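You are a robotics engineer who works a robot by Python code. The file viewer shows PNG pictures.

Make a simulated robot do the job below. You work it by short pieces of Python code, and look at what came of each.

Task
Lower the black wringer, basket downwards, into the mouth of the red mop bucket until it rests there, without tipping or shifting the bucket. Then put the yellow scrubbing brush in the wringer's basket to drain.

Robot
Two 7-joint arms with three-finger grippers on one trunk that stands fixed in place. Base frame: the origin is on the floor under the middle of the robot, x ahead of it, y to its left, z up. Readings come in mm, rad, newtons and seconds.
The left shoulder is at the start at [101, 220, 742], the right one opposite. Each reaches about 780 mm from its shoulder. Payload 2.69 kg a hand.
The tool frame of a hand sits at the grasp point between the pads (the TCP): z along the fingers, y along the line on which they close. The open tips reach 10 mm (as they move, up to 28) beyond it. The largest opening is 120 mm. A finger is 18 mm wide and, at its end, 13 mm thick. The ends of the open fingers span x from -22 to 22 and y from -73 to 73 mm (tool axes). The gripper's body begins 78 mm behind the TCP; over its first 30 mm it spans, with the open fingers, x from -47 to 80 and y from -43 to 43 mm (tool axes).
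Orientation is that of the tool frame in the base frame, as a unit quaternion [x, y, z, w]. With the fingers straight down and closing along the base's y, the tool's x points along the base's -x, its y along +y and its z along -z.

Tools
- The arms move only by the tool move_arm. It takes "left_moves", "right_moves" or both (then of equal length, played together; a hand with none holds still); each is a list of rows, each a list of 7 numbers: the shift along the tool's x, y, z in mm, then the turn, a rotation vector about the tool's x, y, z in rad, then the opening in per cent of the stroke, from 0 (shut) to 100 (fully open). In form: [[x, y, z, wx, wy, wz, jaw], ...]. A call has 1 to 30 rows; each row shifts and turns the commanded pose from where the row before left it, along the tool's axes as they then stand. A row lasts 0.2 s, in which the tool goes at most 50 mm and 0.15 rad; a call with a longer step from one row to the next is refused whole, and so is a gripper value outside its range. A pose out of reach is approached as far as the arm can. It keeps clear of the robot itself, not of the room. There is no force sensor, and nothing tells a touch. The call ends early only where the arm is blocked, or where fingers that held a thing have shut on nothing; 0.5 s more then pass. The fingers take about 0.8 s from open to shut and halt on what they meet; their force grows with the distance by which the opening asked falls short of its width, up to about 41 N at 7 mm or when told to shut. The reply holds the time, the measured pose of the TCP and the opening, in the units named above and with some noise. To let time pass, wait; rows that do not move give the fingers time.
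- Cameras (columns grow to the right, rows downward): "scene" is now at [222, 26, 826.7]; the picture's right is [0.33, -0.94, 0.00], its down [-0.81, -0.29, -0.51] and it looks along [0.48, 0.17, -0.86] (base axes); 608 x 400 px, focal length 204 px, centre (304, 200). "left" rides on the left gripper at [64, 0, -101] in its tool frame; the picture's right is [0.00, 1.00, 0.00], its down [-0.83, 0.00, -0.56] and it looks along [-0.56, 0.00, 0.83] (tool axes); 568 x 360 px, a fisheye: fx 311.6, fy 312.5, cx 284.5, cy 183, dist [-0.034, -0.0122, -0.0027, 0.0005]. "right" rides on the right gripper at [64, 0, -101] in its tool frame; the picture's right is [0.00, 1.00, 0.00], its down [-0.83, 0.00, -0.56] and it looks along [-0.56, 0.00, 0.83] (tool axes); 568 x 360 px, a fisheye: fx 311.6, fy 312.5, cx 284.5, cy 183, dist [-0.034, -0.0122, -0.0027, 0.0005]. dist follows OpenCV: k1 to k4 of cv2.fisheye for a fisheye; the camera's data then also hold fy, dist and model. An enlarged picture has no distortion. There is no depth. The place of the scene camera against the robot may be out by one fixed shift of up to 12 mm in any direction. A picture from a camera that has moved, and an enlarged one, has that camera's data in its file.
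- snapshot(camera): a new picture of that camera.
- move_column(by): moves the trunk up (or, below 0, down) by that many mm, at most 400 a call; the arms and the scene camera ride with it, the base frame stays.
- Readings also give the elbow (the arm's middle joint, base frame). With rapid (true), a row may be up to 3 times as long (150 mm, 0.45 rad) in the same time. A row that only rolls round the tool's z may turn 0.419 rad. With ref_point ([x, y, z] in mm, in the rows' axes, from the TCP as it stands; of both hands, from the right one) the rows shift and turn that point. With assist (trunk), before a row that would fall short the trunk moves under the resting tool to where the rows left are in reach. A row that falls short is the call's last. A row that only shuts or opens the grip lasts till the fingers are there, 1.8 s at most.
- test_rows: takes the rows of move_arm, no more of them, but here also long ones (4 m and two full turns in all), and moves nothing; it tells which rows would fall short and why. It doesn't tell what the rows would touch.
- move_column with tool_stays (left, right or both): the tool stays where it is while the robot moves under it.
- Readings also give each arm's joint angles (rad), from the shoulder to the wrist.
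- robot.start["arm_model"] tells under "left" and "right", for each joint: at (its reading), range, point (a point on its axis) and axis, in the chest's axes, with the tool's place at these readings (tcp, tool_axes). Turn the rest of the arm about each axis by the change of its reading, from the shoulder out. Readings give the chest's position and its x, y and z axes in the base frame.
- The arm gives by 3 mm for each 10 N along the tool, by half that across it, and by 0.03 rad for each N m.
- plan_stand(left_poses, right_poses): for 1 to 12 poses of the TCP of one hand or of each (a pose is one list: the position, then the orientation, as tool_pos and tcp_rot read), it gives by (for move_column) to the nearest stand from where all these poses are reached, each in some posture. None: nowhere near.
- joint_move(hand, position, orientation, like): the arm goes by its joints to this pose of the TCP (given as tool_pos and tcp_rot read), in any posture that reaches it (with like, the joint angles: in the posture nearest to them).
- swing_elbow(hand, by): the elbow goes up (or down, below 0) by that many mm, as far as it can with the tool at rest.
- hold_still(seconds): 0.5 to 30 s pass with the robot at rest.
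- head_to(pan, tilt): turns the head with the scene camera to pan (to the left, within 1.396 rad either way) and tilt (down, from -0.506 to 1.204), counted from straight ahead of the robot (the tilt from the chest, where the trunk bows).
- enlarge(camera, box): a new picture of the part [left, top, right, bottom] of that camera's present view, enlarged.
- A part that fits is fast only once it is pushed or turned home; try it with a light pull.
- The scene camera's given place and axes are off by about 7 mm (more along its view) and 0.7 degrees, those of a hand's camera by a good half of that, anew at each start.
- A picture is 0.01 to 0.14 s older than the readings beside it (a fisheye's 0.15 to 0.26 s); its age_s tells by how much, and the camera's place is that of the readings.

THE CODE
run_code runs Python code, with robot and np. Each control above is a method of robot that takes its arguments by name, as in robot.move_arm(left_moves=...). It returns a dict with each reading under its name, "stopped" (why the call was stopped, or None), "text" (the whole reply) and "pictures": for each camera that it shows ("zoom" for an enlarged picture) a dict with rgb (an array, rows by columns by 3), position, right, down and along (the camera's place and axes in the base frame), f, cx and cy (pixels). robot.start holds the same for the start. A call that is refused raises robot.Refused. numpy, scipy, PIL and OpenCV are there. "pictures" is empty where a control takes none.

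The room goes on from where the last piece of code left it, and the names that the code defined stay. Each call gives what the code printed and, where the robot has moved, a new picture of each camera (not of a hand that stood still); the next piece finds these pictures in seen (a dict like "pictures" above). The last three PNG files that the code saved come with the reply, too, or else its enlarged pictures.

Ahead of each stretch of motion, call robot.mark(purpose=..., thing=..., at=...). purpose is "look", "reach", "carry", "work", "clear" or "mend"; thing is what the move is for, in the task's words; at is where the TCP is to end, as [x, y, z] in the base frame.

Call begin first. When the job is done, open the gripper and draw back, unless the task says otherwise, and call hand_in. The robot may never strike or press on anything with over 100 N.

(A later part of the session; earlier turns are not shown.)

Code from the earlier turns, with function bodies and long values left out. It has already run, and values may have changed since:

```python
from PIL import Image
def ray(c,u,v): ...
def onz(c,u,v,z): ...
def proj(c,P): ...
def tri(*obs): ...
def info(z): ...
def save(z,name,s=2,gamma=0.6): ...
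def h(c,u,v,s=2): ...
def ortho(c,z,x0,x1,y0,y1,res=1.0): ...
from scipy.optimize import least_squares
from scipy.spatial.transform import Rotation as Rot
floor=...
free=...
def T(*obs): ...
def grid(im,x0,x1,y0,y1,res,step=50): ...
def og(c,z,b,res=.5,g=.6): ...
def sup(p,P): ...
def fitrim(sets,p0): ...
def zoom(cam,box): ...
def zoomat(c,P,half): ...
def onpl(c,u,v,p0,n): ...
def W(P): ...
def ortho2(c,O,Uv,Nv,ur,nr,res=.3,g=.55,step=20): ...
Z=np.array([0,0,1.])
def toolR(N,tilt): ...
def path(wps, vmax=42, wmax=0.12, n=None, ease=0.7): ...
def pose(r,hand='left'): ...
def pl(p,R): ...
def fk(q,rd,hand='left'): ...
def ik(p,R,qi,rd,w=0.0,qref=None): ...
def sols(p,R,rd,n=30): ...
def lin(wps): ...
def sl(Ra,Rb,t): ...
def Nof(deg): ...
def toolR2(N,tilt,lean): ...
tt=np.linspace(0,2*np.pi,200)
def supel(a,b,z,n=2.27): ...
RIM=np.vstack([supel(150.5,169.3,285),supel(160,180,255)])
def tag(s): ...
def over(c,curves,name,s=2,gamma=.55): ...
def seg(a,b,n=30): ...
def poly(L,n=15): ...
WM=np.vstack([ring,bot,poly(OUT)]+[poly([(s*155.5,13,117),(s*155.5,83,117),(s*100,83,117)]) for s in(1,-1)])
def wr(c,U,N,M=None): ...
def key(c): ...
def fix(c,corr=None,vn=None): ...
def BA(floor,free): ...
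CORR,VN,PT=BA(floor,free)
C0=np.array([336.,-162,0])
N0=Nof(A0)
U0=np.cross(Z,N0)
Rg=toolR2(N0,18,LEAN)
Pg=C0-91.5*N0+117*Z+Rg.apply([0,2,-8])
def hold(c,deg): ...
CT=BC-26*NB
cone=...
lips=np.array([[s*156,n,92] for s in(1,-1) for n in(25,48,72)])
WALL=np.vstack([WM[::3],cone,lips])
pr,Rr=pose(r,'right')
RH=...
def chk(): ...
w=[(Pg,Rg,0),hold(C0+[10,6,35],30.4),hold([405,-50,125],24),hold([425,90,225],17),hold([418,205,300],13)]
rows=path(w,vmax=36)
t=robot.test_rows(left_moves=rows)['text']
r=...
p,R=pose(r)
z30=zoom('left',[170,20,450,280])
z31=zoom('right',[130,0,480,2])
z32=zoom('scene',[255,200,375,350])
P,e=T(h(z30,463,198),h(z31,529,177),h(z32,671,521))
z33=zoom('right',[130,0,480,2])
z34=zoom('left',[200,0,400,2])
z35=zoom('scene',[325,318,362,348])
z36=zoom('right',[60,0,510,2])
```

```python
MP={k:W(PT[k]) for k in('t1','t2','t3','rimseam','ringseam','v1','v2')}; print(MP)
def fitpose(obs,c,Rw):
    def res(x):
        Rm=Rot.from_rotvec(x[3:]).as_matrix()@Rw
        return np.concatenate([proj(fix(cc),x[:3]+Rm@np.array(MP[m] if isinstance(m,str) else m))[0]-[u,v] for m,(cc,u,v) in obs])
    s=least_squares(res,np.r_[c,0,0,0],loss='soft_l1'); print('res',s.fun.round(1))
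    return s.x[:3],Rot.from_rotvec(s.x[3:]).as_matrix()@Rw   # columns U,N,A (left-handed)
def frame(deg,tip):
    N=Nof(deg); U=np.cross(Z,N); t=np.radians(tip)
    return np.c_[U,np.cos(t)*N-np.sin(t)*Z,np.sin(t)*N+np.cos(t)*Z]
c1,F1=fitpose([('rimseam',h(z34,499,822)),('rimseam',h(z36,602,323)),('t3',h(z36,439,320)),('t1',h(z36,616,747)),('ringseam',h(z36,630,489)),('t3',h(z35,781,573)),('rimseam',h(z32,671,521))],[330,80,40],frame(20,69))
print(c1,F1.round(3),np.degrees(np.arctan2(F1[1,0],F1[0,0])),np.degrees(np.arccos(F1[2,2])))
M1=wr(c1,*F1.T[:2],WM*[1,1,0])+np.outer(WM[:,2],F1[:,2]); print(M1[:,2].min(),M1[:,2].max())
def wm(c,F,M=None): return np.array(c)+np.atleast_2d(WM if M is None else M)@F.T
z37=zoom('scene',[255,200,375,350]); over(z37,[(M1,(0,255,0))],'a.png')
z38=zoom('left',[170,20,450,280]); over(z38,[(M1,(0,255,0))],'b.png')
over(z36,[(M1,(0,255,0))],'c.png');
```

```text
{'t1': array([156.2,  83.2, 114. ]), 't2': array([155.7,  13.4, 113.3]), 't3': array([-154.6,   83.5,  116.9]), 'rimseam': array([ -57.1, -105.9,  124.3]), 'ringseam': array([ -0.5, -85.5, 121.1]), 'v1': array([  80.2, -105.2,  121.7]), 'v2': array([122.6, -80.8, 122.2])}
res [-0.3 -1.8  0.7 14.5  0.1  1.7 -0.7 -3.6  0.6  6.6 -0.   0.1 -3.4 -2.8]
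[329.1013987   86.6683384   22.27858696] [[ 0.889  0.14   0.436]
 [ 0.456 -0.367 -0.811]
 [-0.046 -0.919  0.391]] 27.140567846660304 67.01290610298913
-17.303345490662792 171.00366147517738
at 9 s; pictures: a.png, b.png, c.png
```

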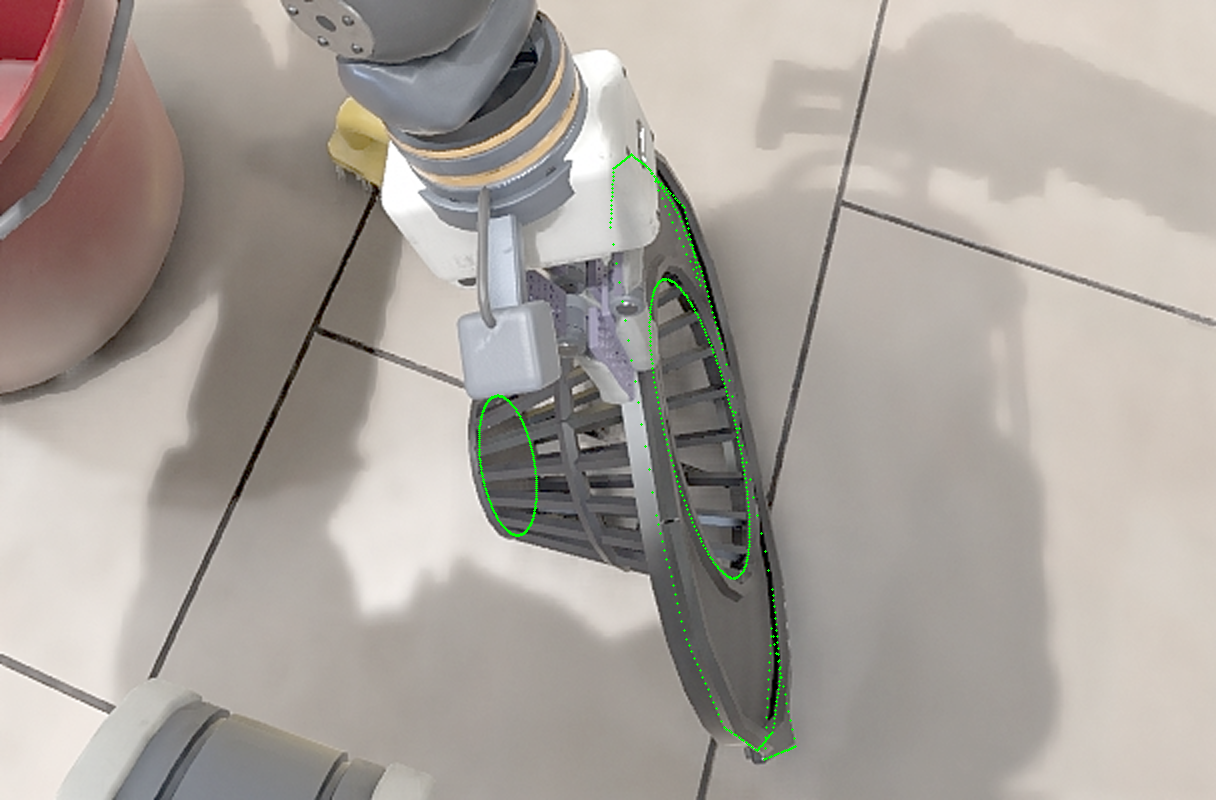

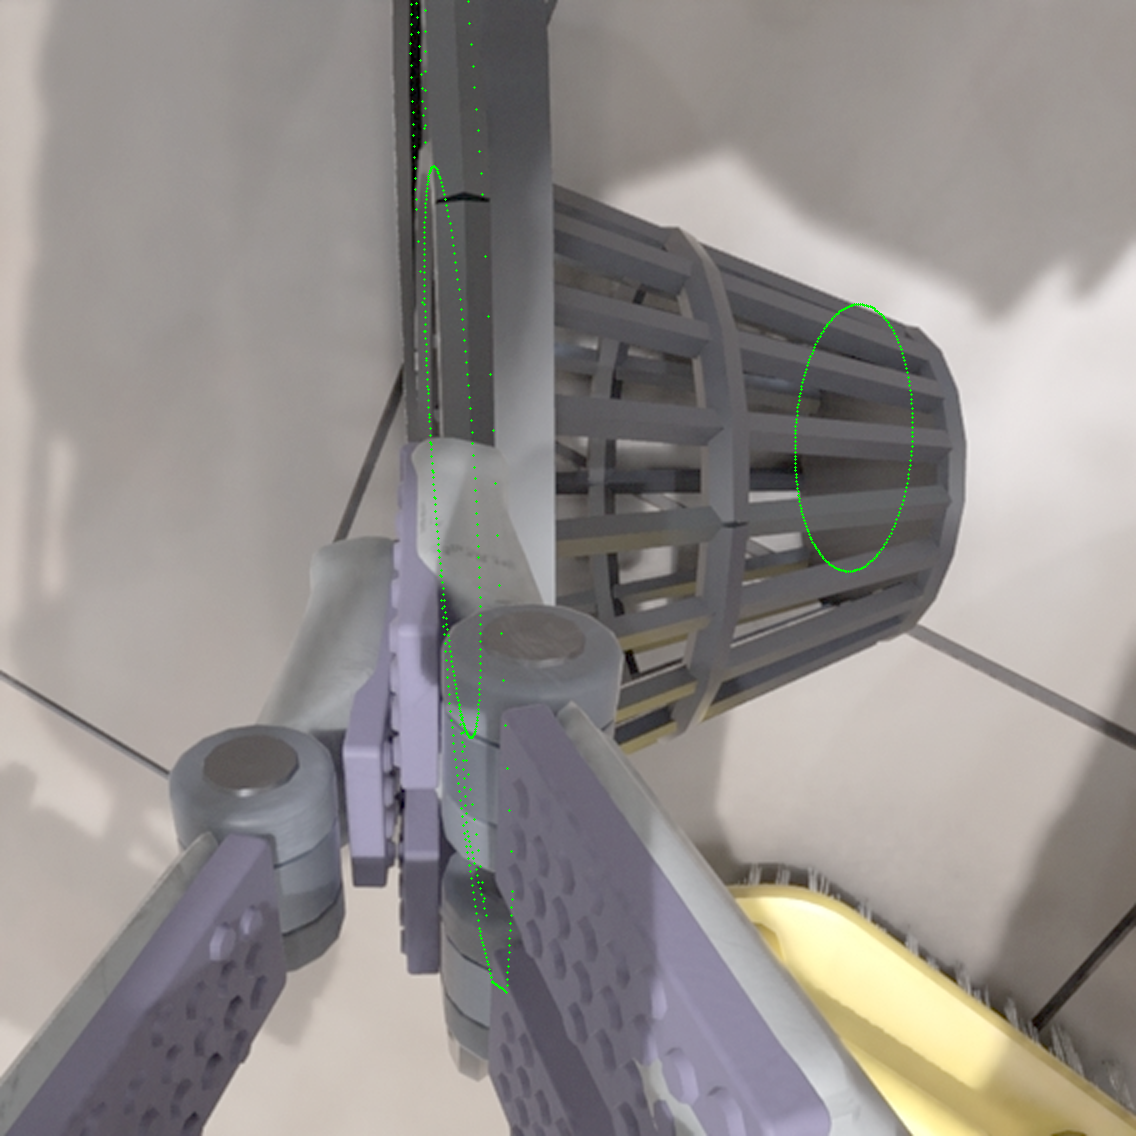

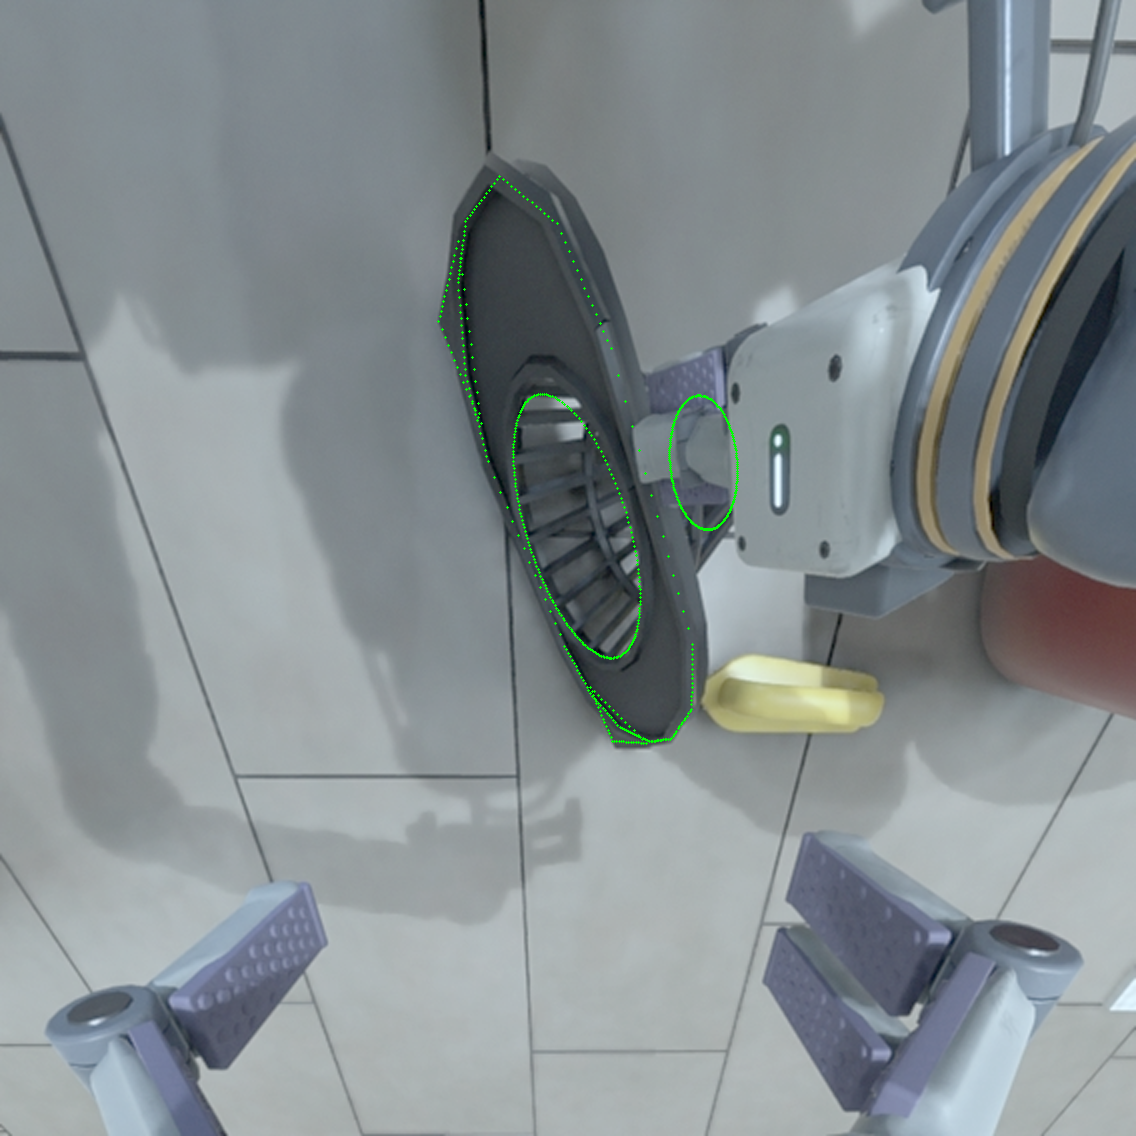

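```python
c1,F1=fitpose([('rimseam',h(z36,602,323)),('t3',h(z36,439,320)),('t1',h(z36,616,747)),('ringseam',h(z36,630,489)),('t3',h(z35,781,573)),('rimseam',h(z32,671,521)),('rimseam',h(z31,529,177)),('t1',h(z31,549,802)),('t3',h(z31,289,176)),((-138.7,-60,121),h(z36,490,151))],[330,80,40],frame(20,69))
print(c1,F1.round(3),np.degrees(np.arctan2(F1[1,0],F1[0,0])),np.degrees(np.arccos(F1[2,2])))
M1=wm(c1,F1); print(M1[:,2].min(),M1[:,2].max())
FP=np.array([PT[k] for k in floor]+[PT['btip']])
tipsL=p+R.apply([[9,-1,25],[-9,-1,25],[22,1,25],[9,-14,25],[-9,-14,25]])
over(z37,[(M1,(0,255,0)),(FP,(255,0,0)),(tipsL,(0,0,255))],'a.png')
sn=tag(robot.snapshot(camera='left')['pictures'])['left']; info(sn)
over(sn,[(M1,(0,255,0)),(FP,(255,0,0))],'b.png')
over(z36,[(M1,(0,255,0)),(FP,(255,0,0)),(tipsL,(0,0,255))],'c.png');
```

```text
res [-0.7  0.7  0.  -0.6 -0.3 -0.7  0.1 -0.8  0.2 -1.2 -1.2  3.  -1.3  0.9 -0.4 -1.7 -0.  -2.8  2.4 -1.8]
[330.11711747  86.91273072  36.1674635 ] [[ 0.894  0.17   0.415]
 [ 0.448 -0.351 -0.822]
 [-0.006 -0.921  0.39 ]] 26.628846730487187 67.04275065651458
-1.2165647009358267 182.66564526040676
{'position': array([325.1,  68.2, 363.4]), 'right': array([-0.3793,  0.8703, -0.3143]), 'down': array([0.8343, 0.4686, 0.2907]), 'along': array([ 0.4003, -0.152 , -0.9037]), 'f': 311.6, 'cx': 284.5, 'cy': 183.0, 'fy': 312.5, 'dist': array([-0.034 , -0.0122, -0.0027,  0.0005]), 'model': 'fisheye', 'age_s': 0.21, 'rgb': (360, 568, 3), 'cam': 'left'}
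at 9 s; pictures: a.png, b.png, c.png
```

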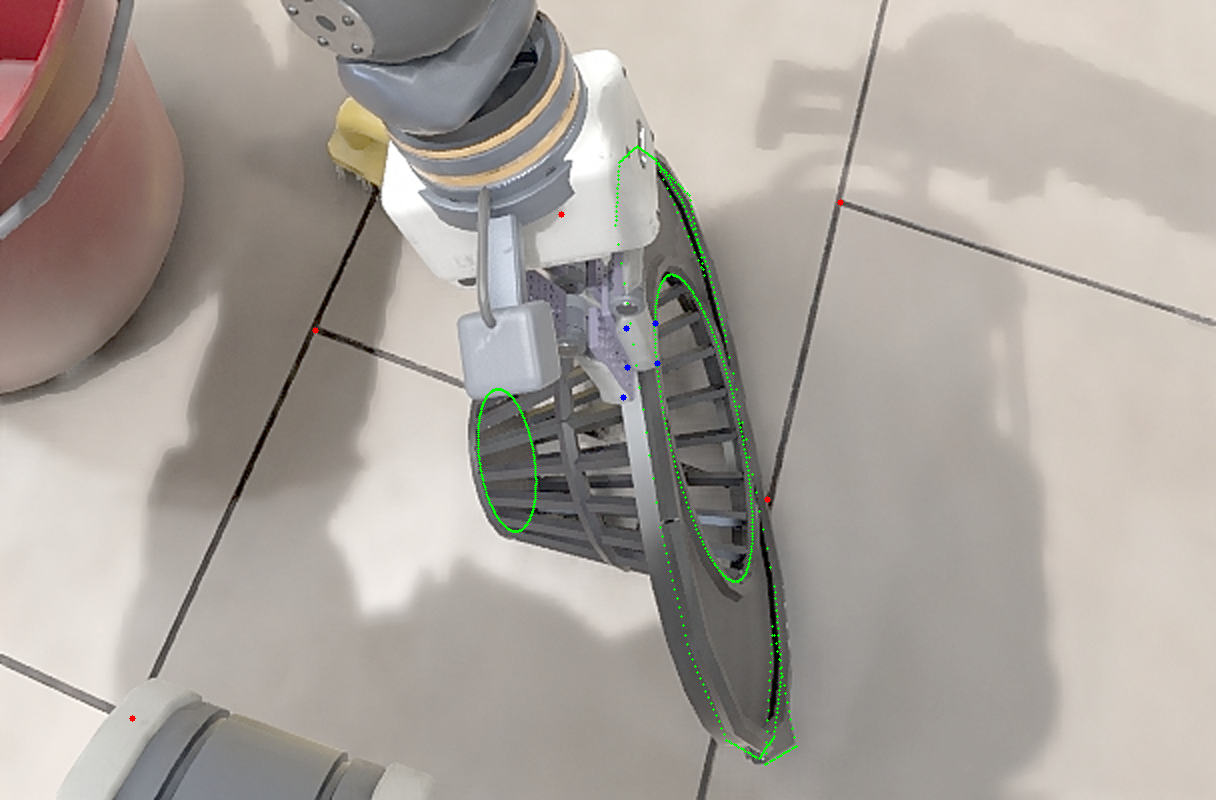

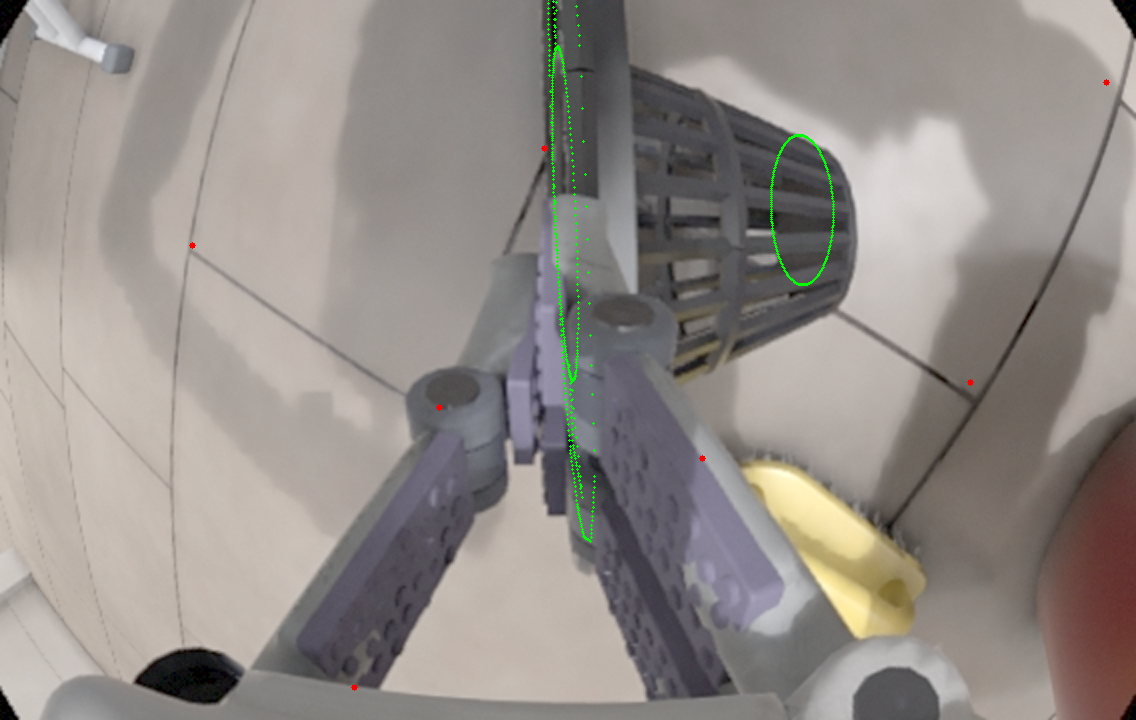

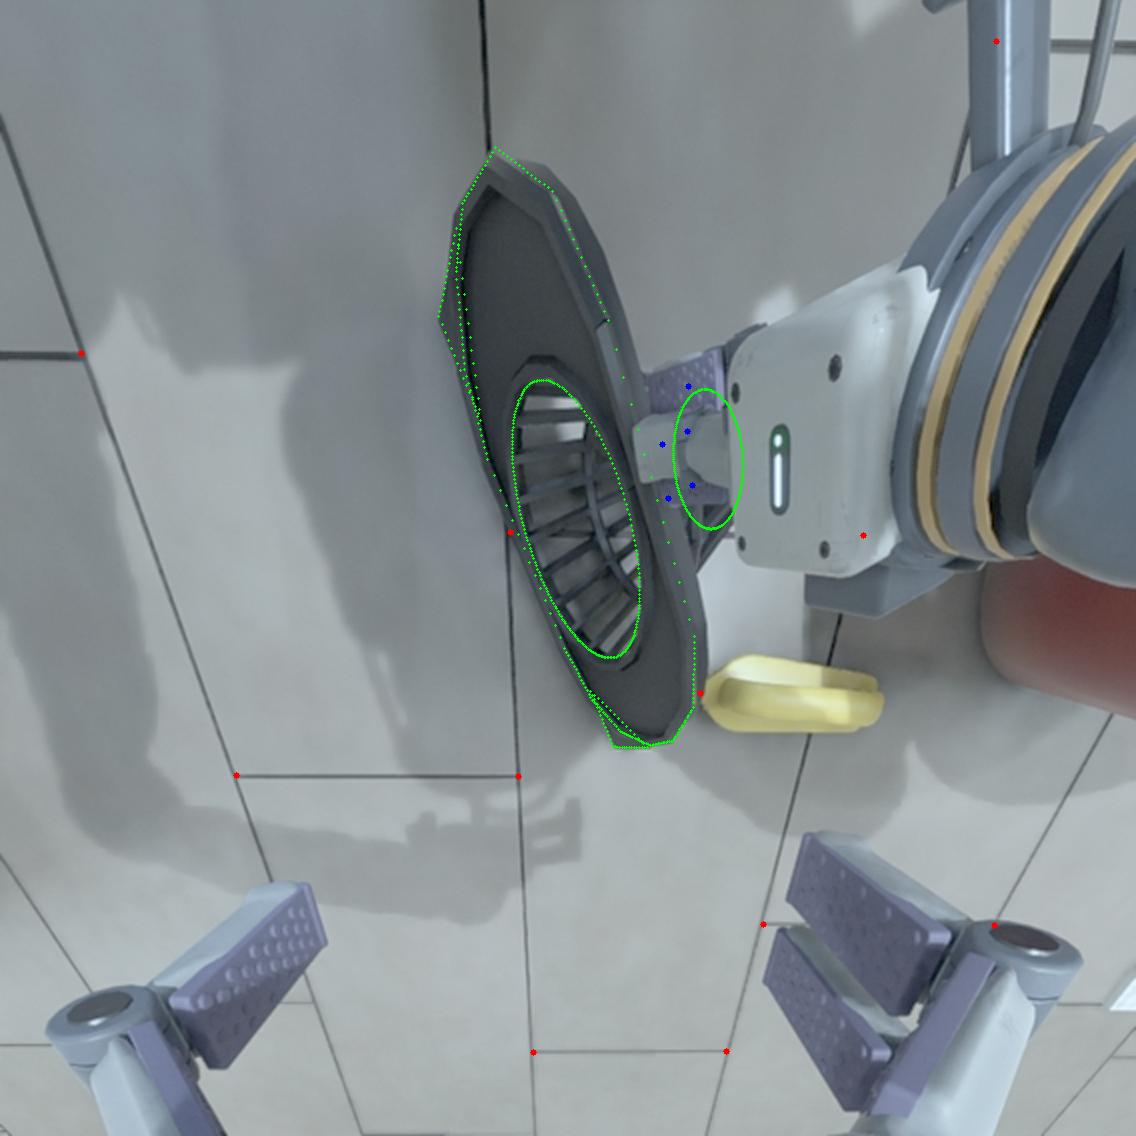

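```python
F1=frame(26.6,67.3); c1=np.array([330.1,86.9,38.5])
def pinch(c,F,s=1,lean=0,back=0):
    U,N,A=F.T; y=-s*A; R=Rot.from_matrix(np.c_[np.cross(y,N),y,N])*Rot.from_euler('y',lean,degrees=True)
    return c+114.5*A-85*N-(27+back)*R.apply([0,0,1]),R
def pivot(Cf,deg,tip,lift=0):
    F=frame(deg,tip); return np.array([Cf[0],Cf[1],lift])+43*Nof(deg)-43*F[:,1],F
def attcp(xy,deg,tip,lift):
    c,F=pivot([0,0],deg,tip,lift); q,_=pinch(c,F); return c+np.r_[np.array(xy)-q[:2],0],F
pr,Rr=pose(r,'right'); 
PL=(np.array([430,215,305.]),toolR2(Nof(-10),14,5),45)
def trial(s,lean,Cf,head):
    d=head+90
    cs=[(c1,F1),attcp([375,-50],40,67,15),attcp([385,-95],85,67,15),pivot(Cf,d,64,8),pivot(Cf,d,45,4),pivot(Cf,d,22,3),pivot(Cf,d,0,0)]
    w=[(pr,Rr,100),pinch(c1,F1,s,lean,45)+(45,)]+[pinch(c,F,s,lean)+(45,) for c,F in cs]+[pinch(*cs[-1],s,lean,32)+(45,)]
    rr=lin(w); ll=lin([(p,R,0),PL])+[[0,0,0,0,0,0,45]]*len(rr)
    print(s,lean,Cf,head,robot.test_rows(right_moves=[[0,0,0,0,0,0,100]]+rr,left_moves=ll)['text'])
for s in (1,-1):
    for Cf,head in [([360,-100],55),([380,-120],45),([370,-70],55)]:
        trial(s,0,Cf,head)
```

```text
1 0 [360, -100] 55 every row is in reach
1 0 [380, -120] 45 every row is in reach
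1 0 [370, -70] 55 every row is in reach
-1 0 [360, -100] 55 every row is in reach
-1 0 [380, -120] 45 every row is in reach
-1 0 [370, -70] 55 every row is in reach
at 9 s; pictures: scene
```

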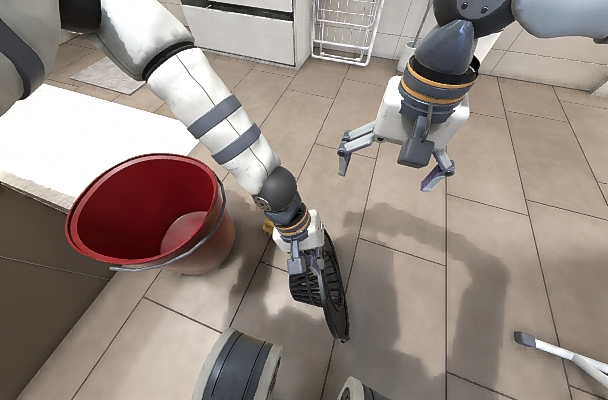

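```python
import time
pre=pinch(c1,F1,1,0,45)+(45,)
rr=path([(pr,Rr,100),(np.array([430,-25,330.]),sl(Rr,pre[1],.35),70),pre],vmax=36)
ll=path([(p,R,0),(np.array([400,120,295.]),sl(R,PL[1],.5),25),PL],vmax=42)
print(len(rr),len(ll),pre[0])
rr=[[0,0,0,0,0,0,100]]+rr
ll=ll+[[0,0,0,0,0,0,45]]*(len(rr)-len(ll))
t=robot.test_rows(left_moves=ll,right_moves=rr)['text']; print(t)
if 'every row' in t:
    robot.mark(purpose='mend',thing='black wringer',at=[float(x) for x in pinch(c1,F1)[0].round()])
    r=robot.move_arm(left_moves=ll,right_moves=rr); print(r['text']); time.sleep(.5)
```

```text
9 6 [350.26857495  46.62428649 227.52472189]
every row is in reach
time_s: 11.7
left_tool_pos: [430.4, 216.2, 304.6]
left_tcp_rot: [0.09, 0.988, -0.117, -0.054]
left_finger_gap: 54.1
left_joint angles: [2.779, 0.826, 0.602, 1.983, -1.262, -0.744, 0.623]
left_elbow: [330.8, 425.5, 700.3]
right_tool_pos: [348.7, 46.0, 227.8]
right_tcp_rot: [-0.226, 0.954, -0.192, 0.045]
right_finger_gap: 54.3
right_joint angles: [2.166, -0.34, 0.993, 1.538, 1.323, 1.478, -1.6]
right_elbow: [385.0, -101.1, 563.4]
left joints allow a turn about the tool's z of: [3.665, -2.793]
right joints allow a turn about the tool's z of: [4.887, -0.698]
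trunk travel left (down, up): [-16.0, 422.0]
chest position: [114.3, 0.1, 657.2]
chest axes: [[0.6734, 0.0, -0.7393], [0.0, 1.0, 0.0], [0.7393, 0.0, 0.6734]]
head pan, tilt: [0.342, 1.037]
at 12 s; pictures: scene, right, left
```

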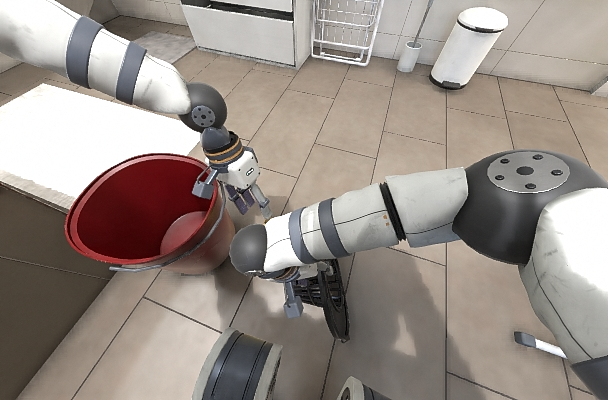

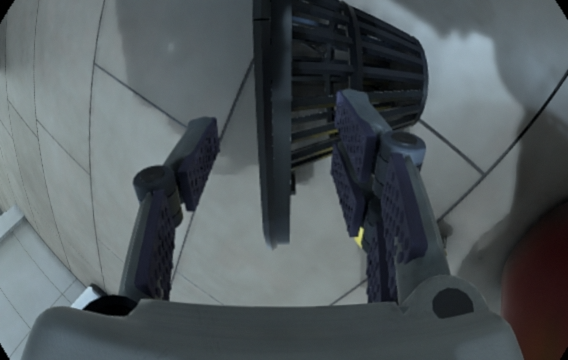

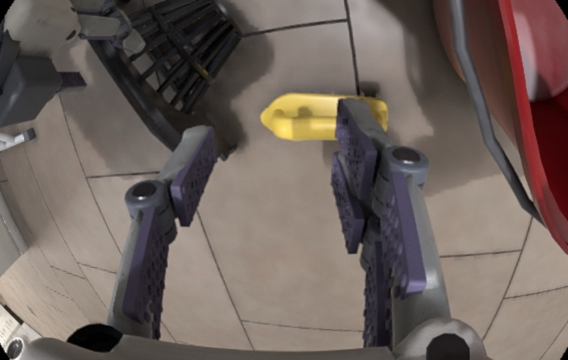

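```python
S3=tag(seen); r3=r
M1=wm(c1,F1)
z40=zoom('right',[170,0,450,260]); over(z40,[(M1,(0,255,0)),(FP,(255,0,0)),(wm(c1,F1,[MP['rimseam'],[0,-104,104]]),(0,0,255))],'a.png')
z41=zoom('left',[70,0,260,150]); over(z41,[(M1,(0,255,0)),(FP,(255,0,0)),(wm(c1,F1,[MP['rimseam'],[0,-104,104]]),(0,0,255))],'b.png',gamma=.5)
z42=zoom('right',[240,150,330,255]); save(z42,'c.png')
zb3=zoom('left',[250,50,400,190])
```

```text
at 12 s; pictures: a.png, b.png, c.png
```

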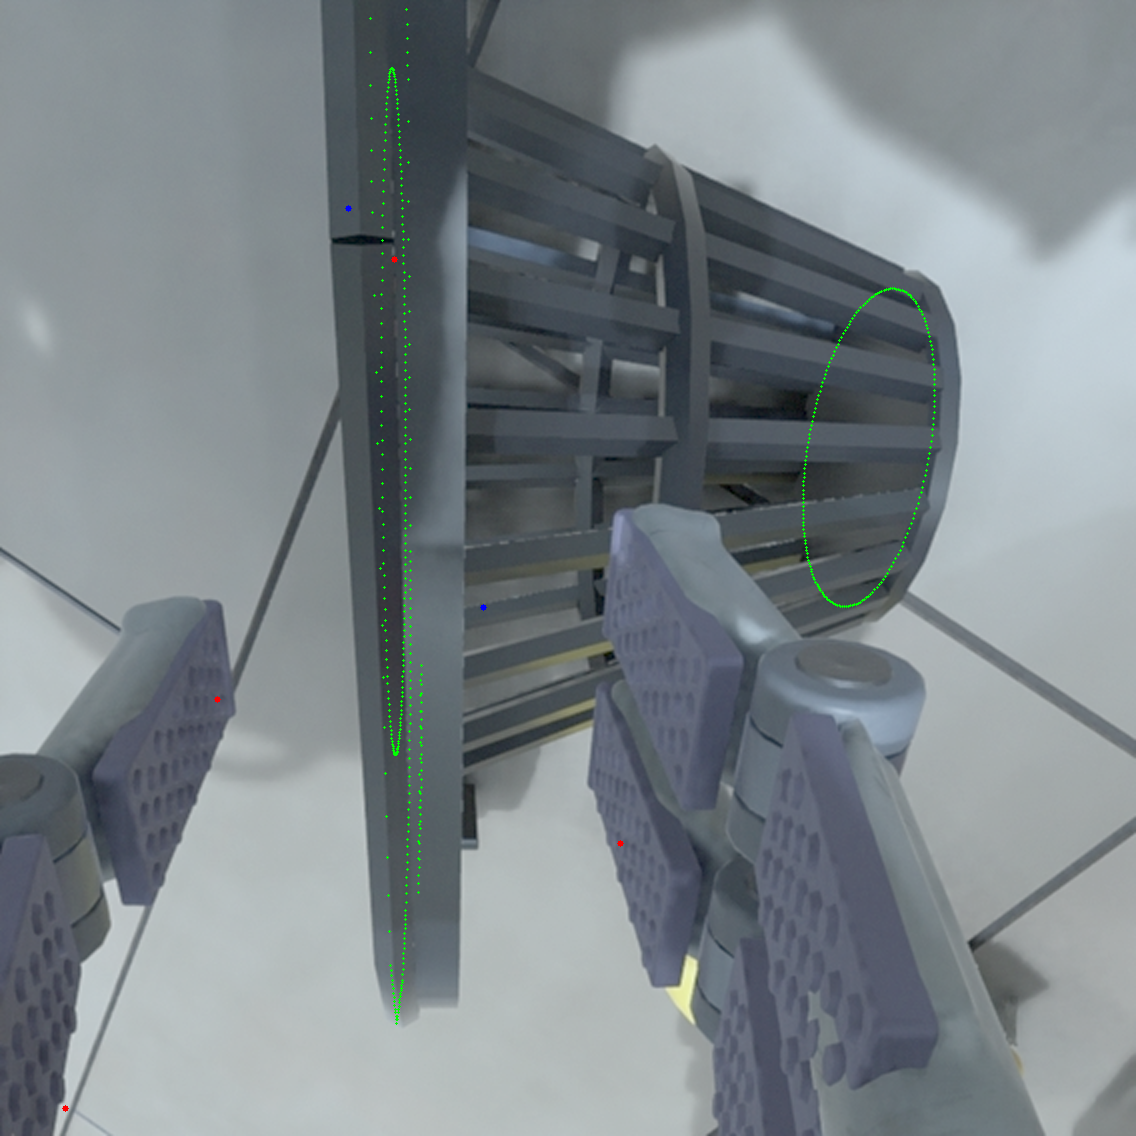

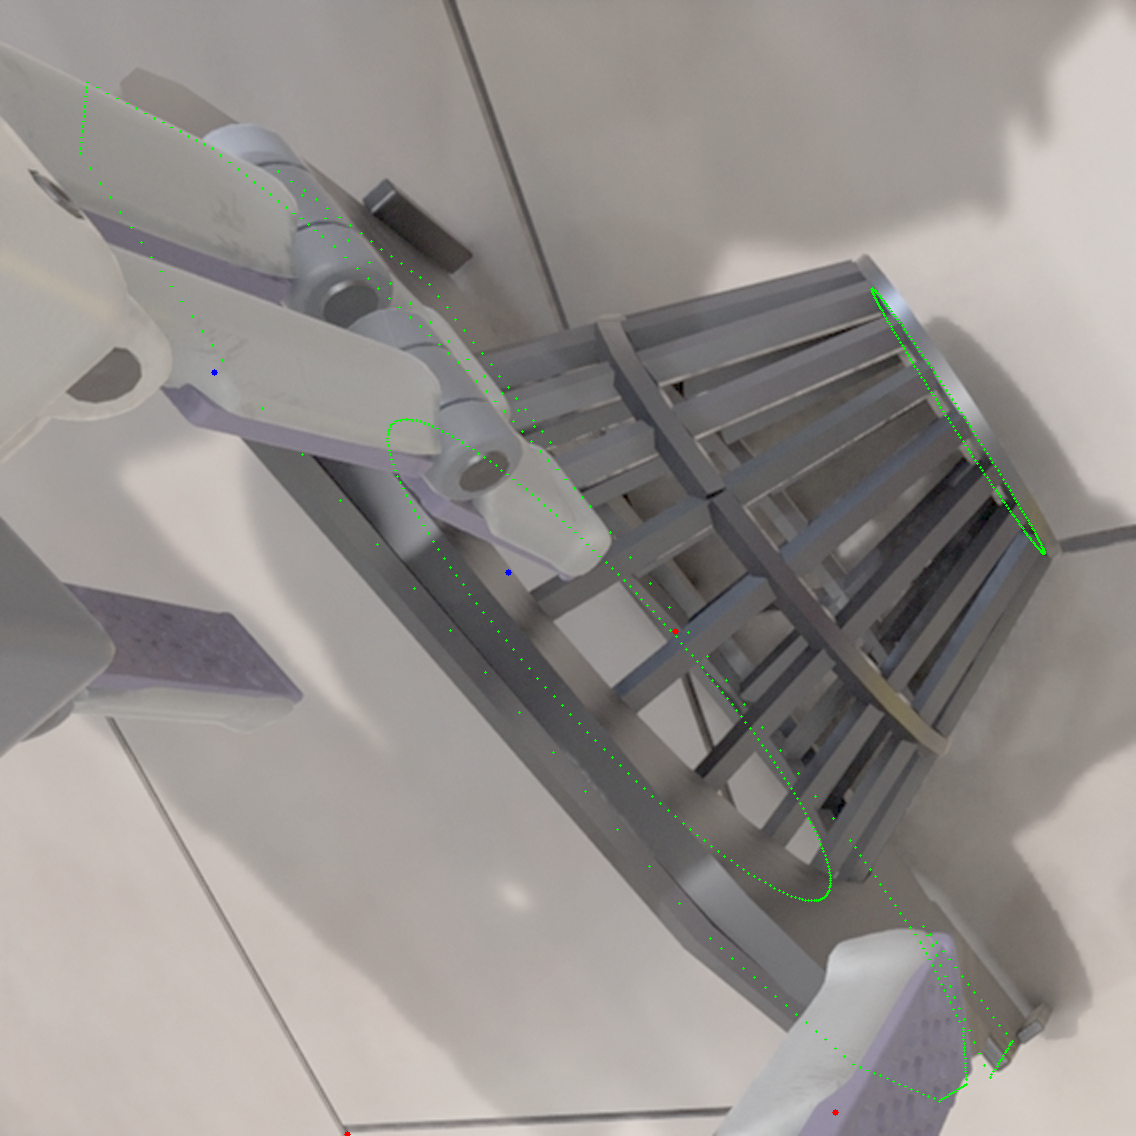

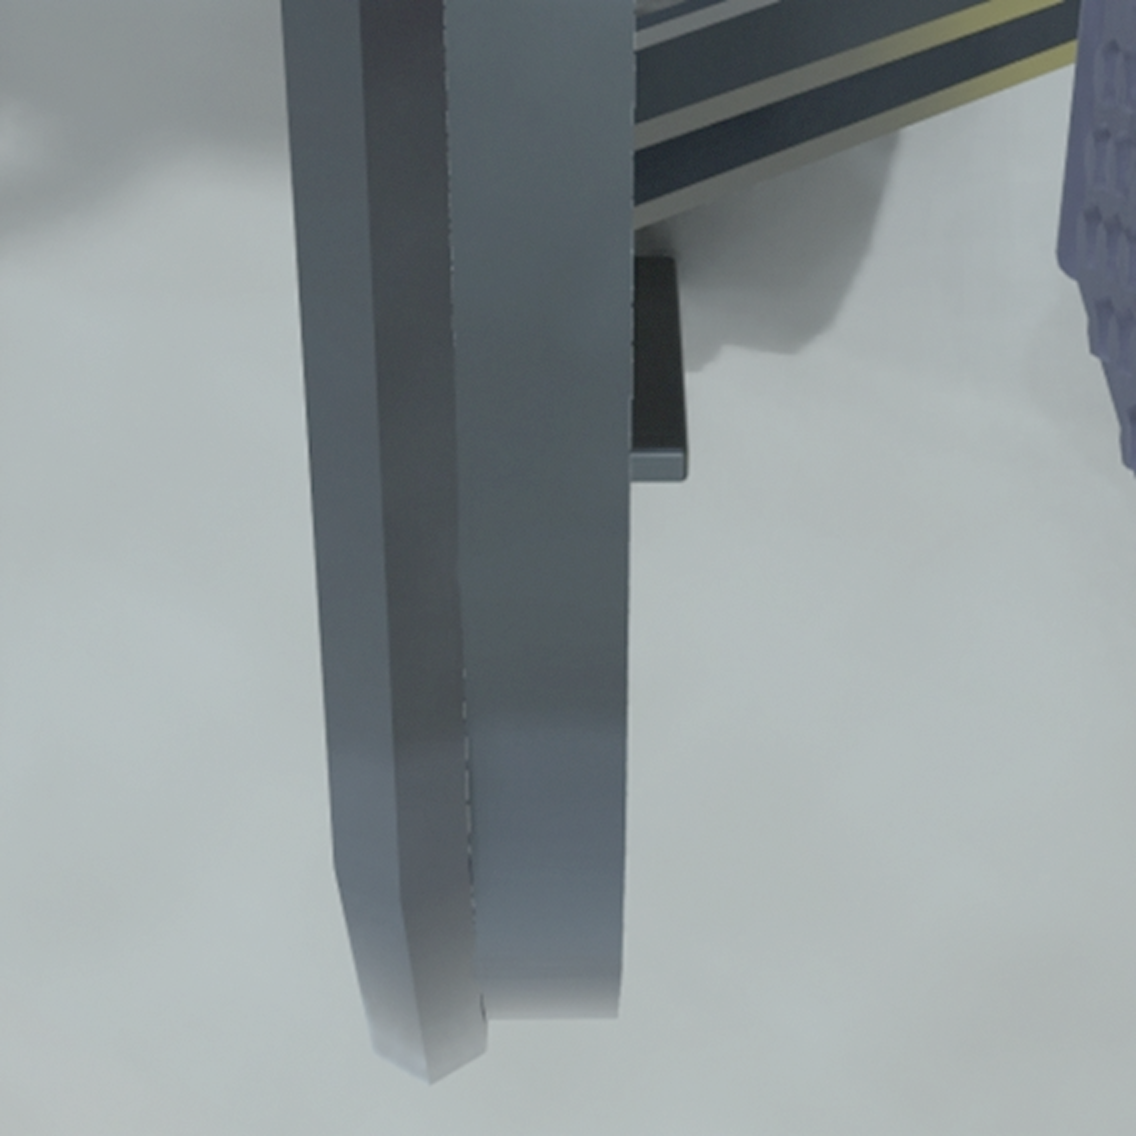

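```python
def refine_junction(c,k,half=22):
    z=zoomat(c,PT[k],half); return z
JZ=[(k,refine_junction(S3[cm],k)) for cm,k in [('right','A'),('right','C'),('left','B'),('left','C'),('left','F'),('left','G')]]
ims=[over(z,[(PT[k],(255,0,0))],None,s=1,gamma=1) for k,z in JZ]
Image.fromarray(np.vstack([np.hstack(ims[:3]),np.hstack(ims[3:])])).save('a.png')
save(zb3,'b.png',gamma=1)
```

```text
at 12 s; pictures: a.png, b.png
```

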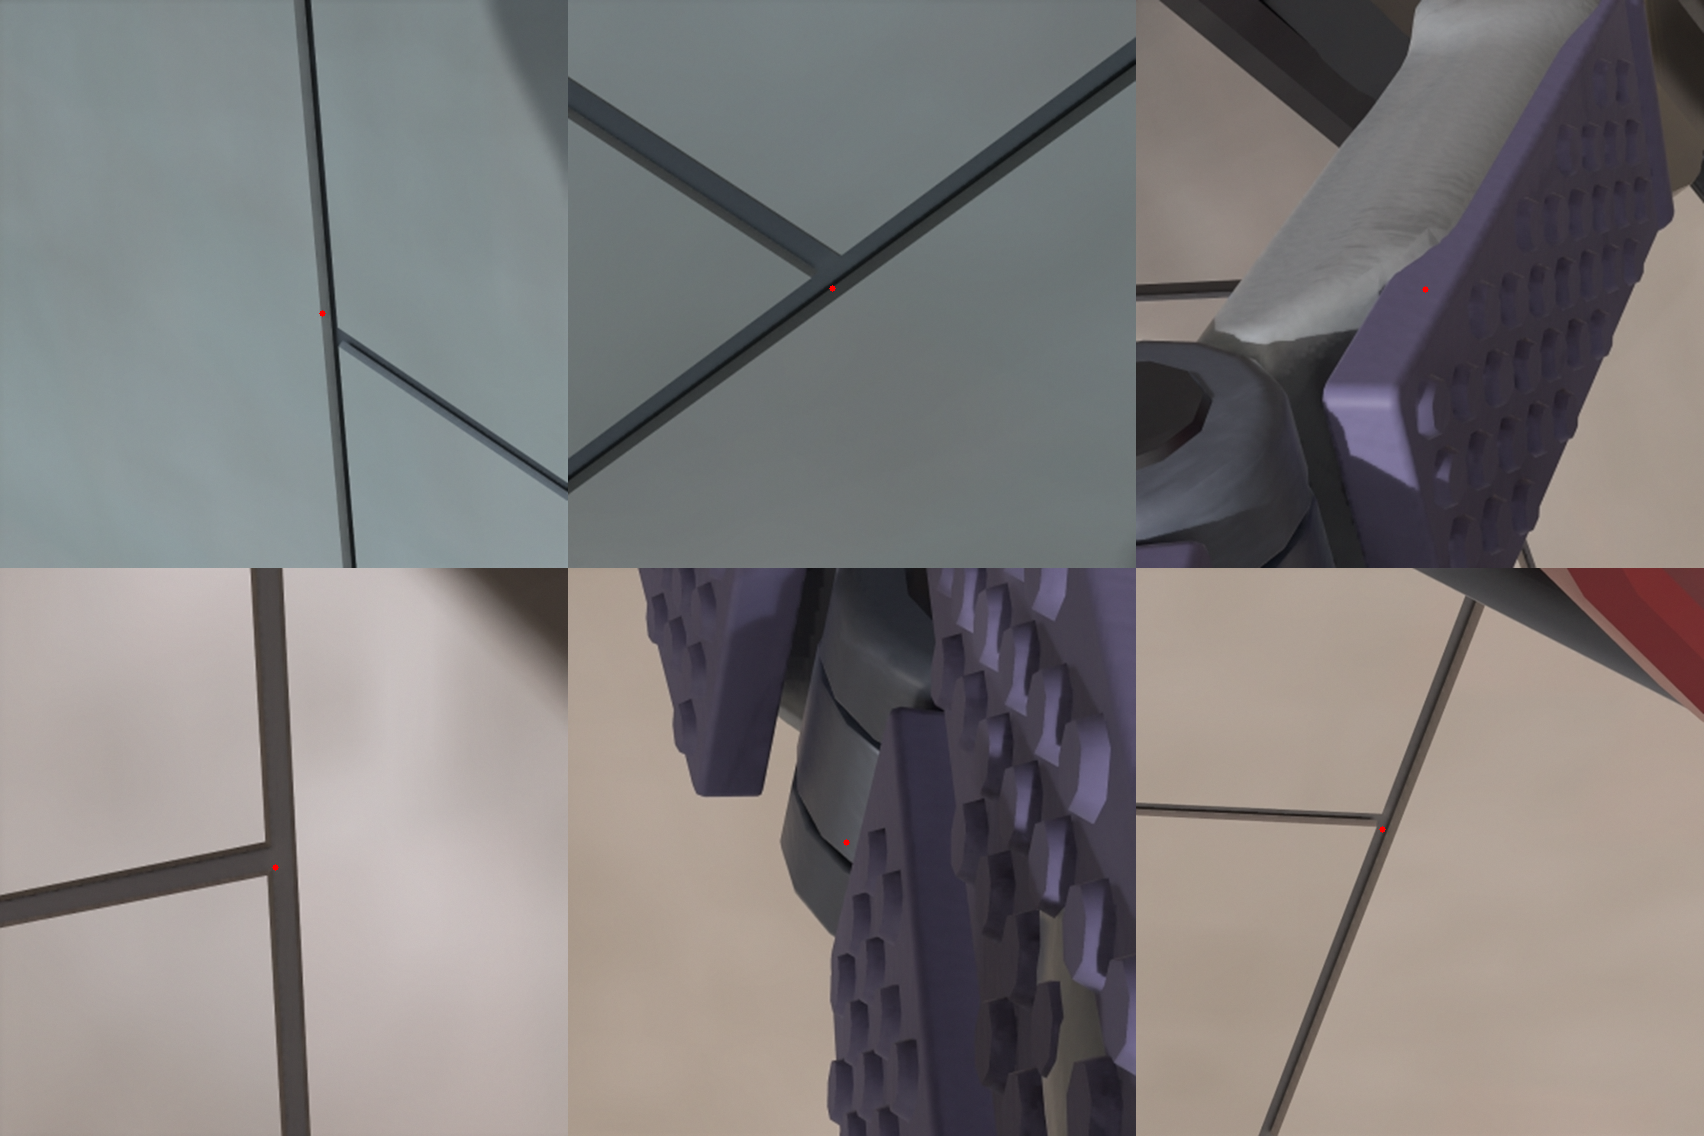

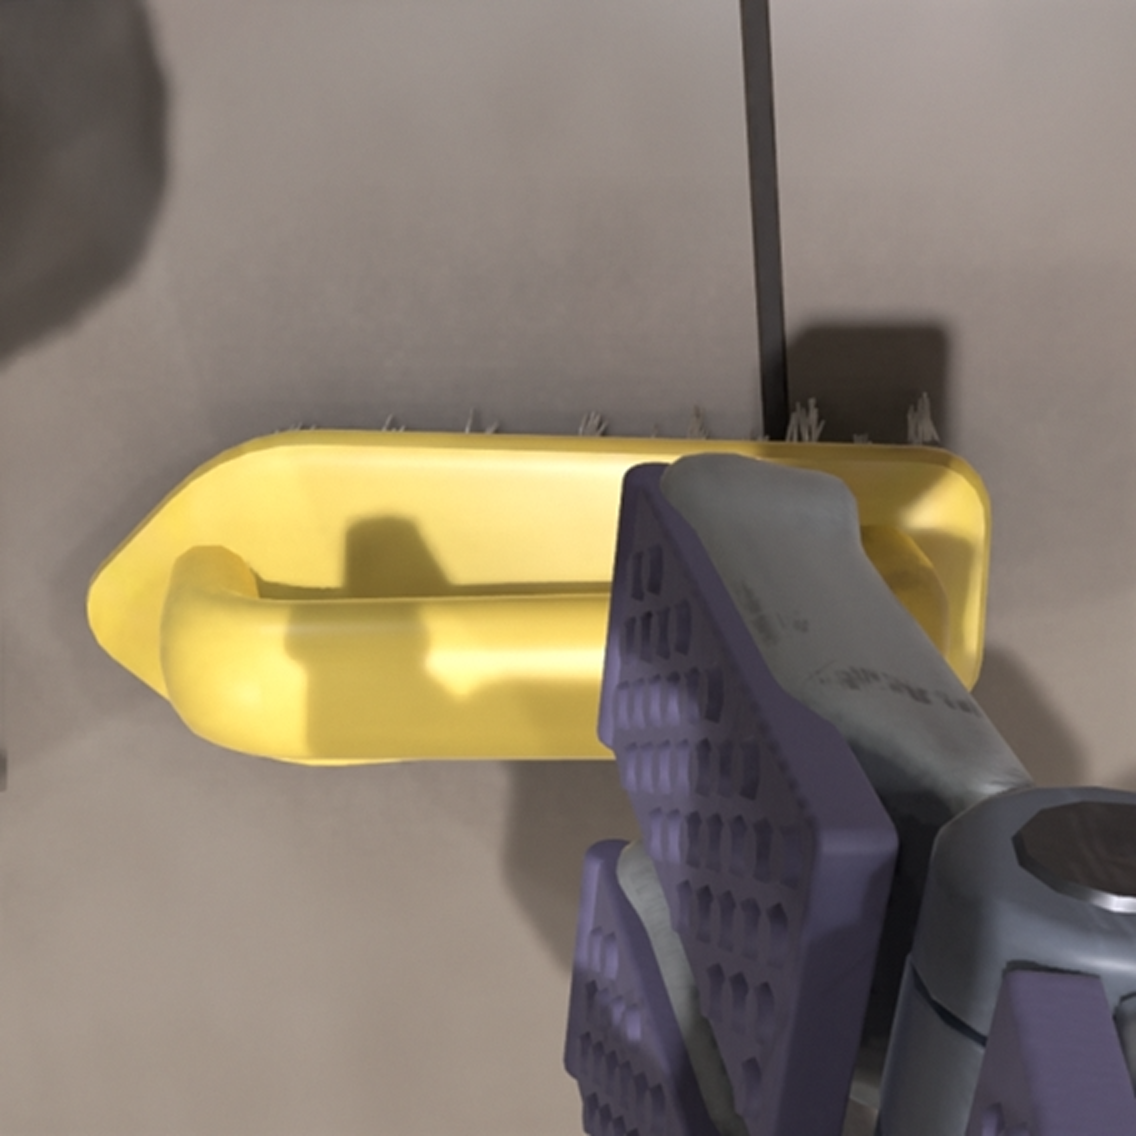

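```python
def coarse(c,u,v,f=450):
    k=f/c['f']; d=dict(c); d['f']=f; d['cx']=c['cx']*k; d['cy']=c['cy']*k; return (d,u*k,v*k)
floor['A'].append(coarse(JZ[0][1],331,331)); floor['C'].append(coarse(JZ[1][1],840-568,276)); floor['C'].append(coarse(JZ[3][1],281,856-568)); floor['G'].append(coarse(JZ[5][1],1386-1136,820-568)); floor['A'].append(coarse(*h(z41,346,1130)))
free['rimseam2']=[h(z36,602,323),h(z32,671,521),h(z40,362,240)]
free['rtip']=[h(z40,220,602),h(z41,303,697)] if False else free['rimseam2']; del free['rtip']
CORR,VN,PT=BA(floor,free)
pr,Rr=pose(r,'right')
print('seam in tool',Rr.inv().apply(PT['rimseam2']-pr))
for nm,u,v,x in [('in',220,602,9),('in2',235,712,-9),('out',616,512,22),('out2',603,635,4),('out3',598,686,-4),('out4',588,778,-22)]:
    print(nm,Rr.inv().apply(onpl(*h(z40,u,v),pr+Rr.apply([x,0,0]),Rr.apply([1,0,0]))-pr).round(1))
zs=Rr.inv().apply(PT['rimseam2']-pr)[2]
for u,v,dz in [(332,240,4),(350,600,4),(372,930,4),(467,240,1),(463,600,1),(461,900,1)]:
    print(Rr.inv().apply(onpl(*h(z40,u,v),pr+Rr.apply([0,0,zs+dz]),Rr.apply([0,0,1]))-pr).round(1))
```

```text
13 views
cost 44.06147870013628 rms 0.6032824385727392 max 2.5651325831656875
[[-2.5674  7.1835 13.4754 -0.0011 -0.0073 -0.0017]
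 [ 1.9807 -2.9085  3.8667 -0.0061 -0.0049 -0.0126]
 [ 1.7196  2.6801 -2.0663 -0.0061  0.008   0.002 ]]
A [ 564.9 -362.7    0. ]
B [563.5 -66.3   0. ]
C [365.6 232.5   0. ]
D [143.6 234.    0. ]
E [142.1 529.9   0. ]
F [740.8 236.1   0. ]
G [739.3 531.4   0. ]
H [964.6 -61.3   0. ]
I [962.7 232.4   0. ]
K [ 272.4 -367.7    0. ]
J [367.1 -64.3   0. ]
t1 [ 513.1 -154.1  113.9]
t2 [477.3 -94.  113.3]
t3 [ 245.  -311.5  116.6]
btip [480.4 106.2  32.5]
ringseam [292.6 -87.6 121.3]
rimseam [233.5 -98.7 124.4]
v1 [352.2 -29.8 122. ]
v2 [401.1 -29.3 122.6]
rimseam2 [314.   -1.4 184.3]
seam in tool [52.27081138 -7.88143944 50.50665344]
in [  9.  -28.6  28.7]
in2 [ -9.  -28.6  29.3]
out [22.  26.5 28.3]
out2 [ 4.  26.5 28.6]
out3 [-4.  26.5 28.1]
out4 [-22.   26.9  30.8]
[ 51.9 -12.3  54.5]
[ -1.  -12.4  54.5]
[-75.  -11.4  54.5]
[52.2  6.5 51.5]
[ 0.2  6.8 51.5]
[-64.4   7.3  51.5]
at 12 s; pictures: none, as the robot has not moved
```

```python
Pq=pr+Rr.apply([-4.5,-1.6,47]); 
rows=path([(pr,Rr,45),(Pq,Rr,36)],vmax=17)
robot.mark(purpose='mend',thing='black wringer',at=[float(x) for x in Pq.round()])
r=robot.move_arm(right_moves=rows+[[0,0,0,0,0,0,0]]); print(r['text']); time.sleep(.5); print(Pq,pinch(c1,F1)[0])
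```

```text
time_s: 13.9
left_tool_pos: [430.3, 216.1, 304.6]
left_tcp_rot: [0.089, 0.988, -0.117, -0.052]
left_finger_gap: 54.1
left_joint angles: [2.777, 0.826, 0.602, 1.983, -1.262, -0.744, 0.623]
left_elbow: [332.2, 420.4, 693.3]
right_tool_pos: [362.5, 33.6, 189.5]
right_tcp_rot: [-0.227, 0.957, -0.173, 0.04]
right_finger_gap: 19.2
right_joint angles: [2.023, -0.236, 1.019, 1.478, 1.161, 1.466, -1.689]
right_elbow: [381.4, -126.3, 522.9]
right joints allow a turn about the tool's z of: [5.411, -1.222]
trunk travel left (down, up): [-16.0, 422.0]
chest position: [114.0, 0.0, 657.2]
chest axes: [[0.6738, 0.0001, -0.7389], [0.0, 1.0, 0.0001], [0.7389, -0.0001, 0.6738]]
head pan, tilt: [0.342, 1.037]
[361.49797166  30.43892285 185.06974375] [358.04425714  31.09660797 186.01050787]
at 14 s; pictures: scene, right
```

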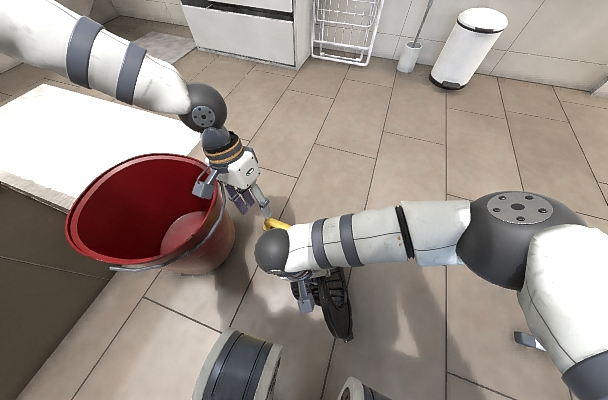

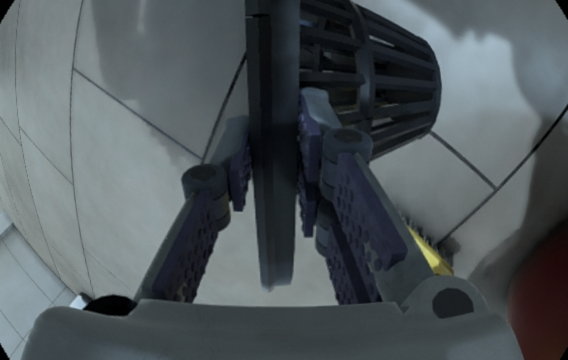

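```python
r4=r; S4=tag(seen)
pq,Rq=pose(r,'right')
print(Rr.inv().apply(pq-Pq),(Rr.inv()*Rq).as_rotvec())
z43=zoom('right',[170,0,450,290]); over(z43,[(M1,(0,255,0)),(FP,(255,0,0))],'a.png')
z44=zoom('left',[70,0,200,110]); over(z44,[(M1,(0,255,0))],'b.png',gamma=.5)
z45=zoom('scene',[300,260,360,320]); over(z45,[(M1,(0,255,0))],'c.png',gamma=.5);
```

```text
[-2.30911666  0.47748292 -5.00635898] [-0.03977676  0.00083848 -0.00076244]
at 14 s; pictures: a.png, b.png, c.png
```

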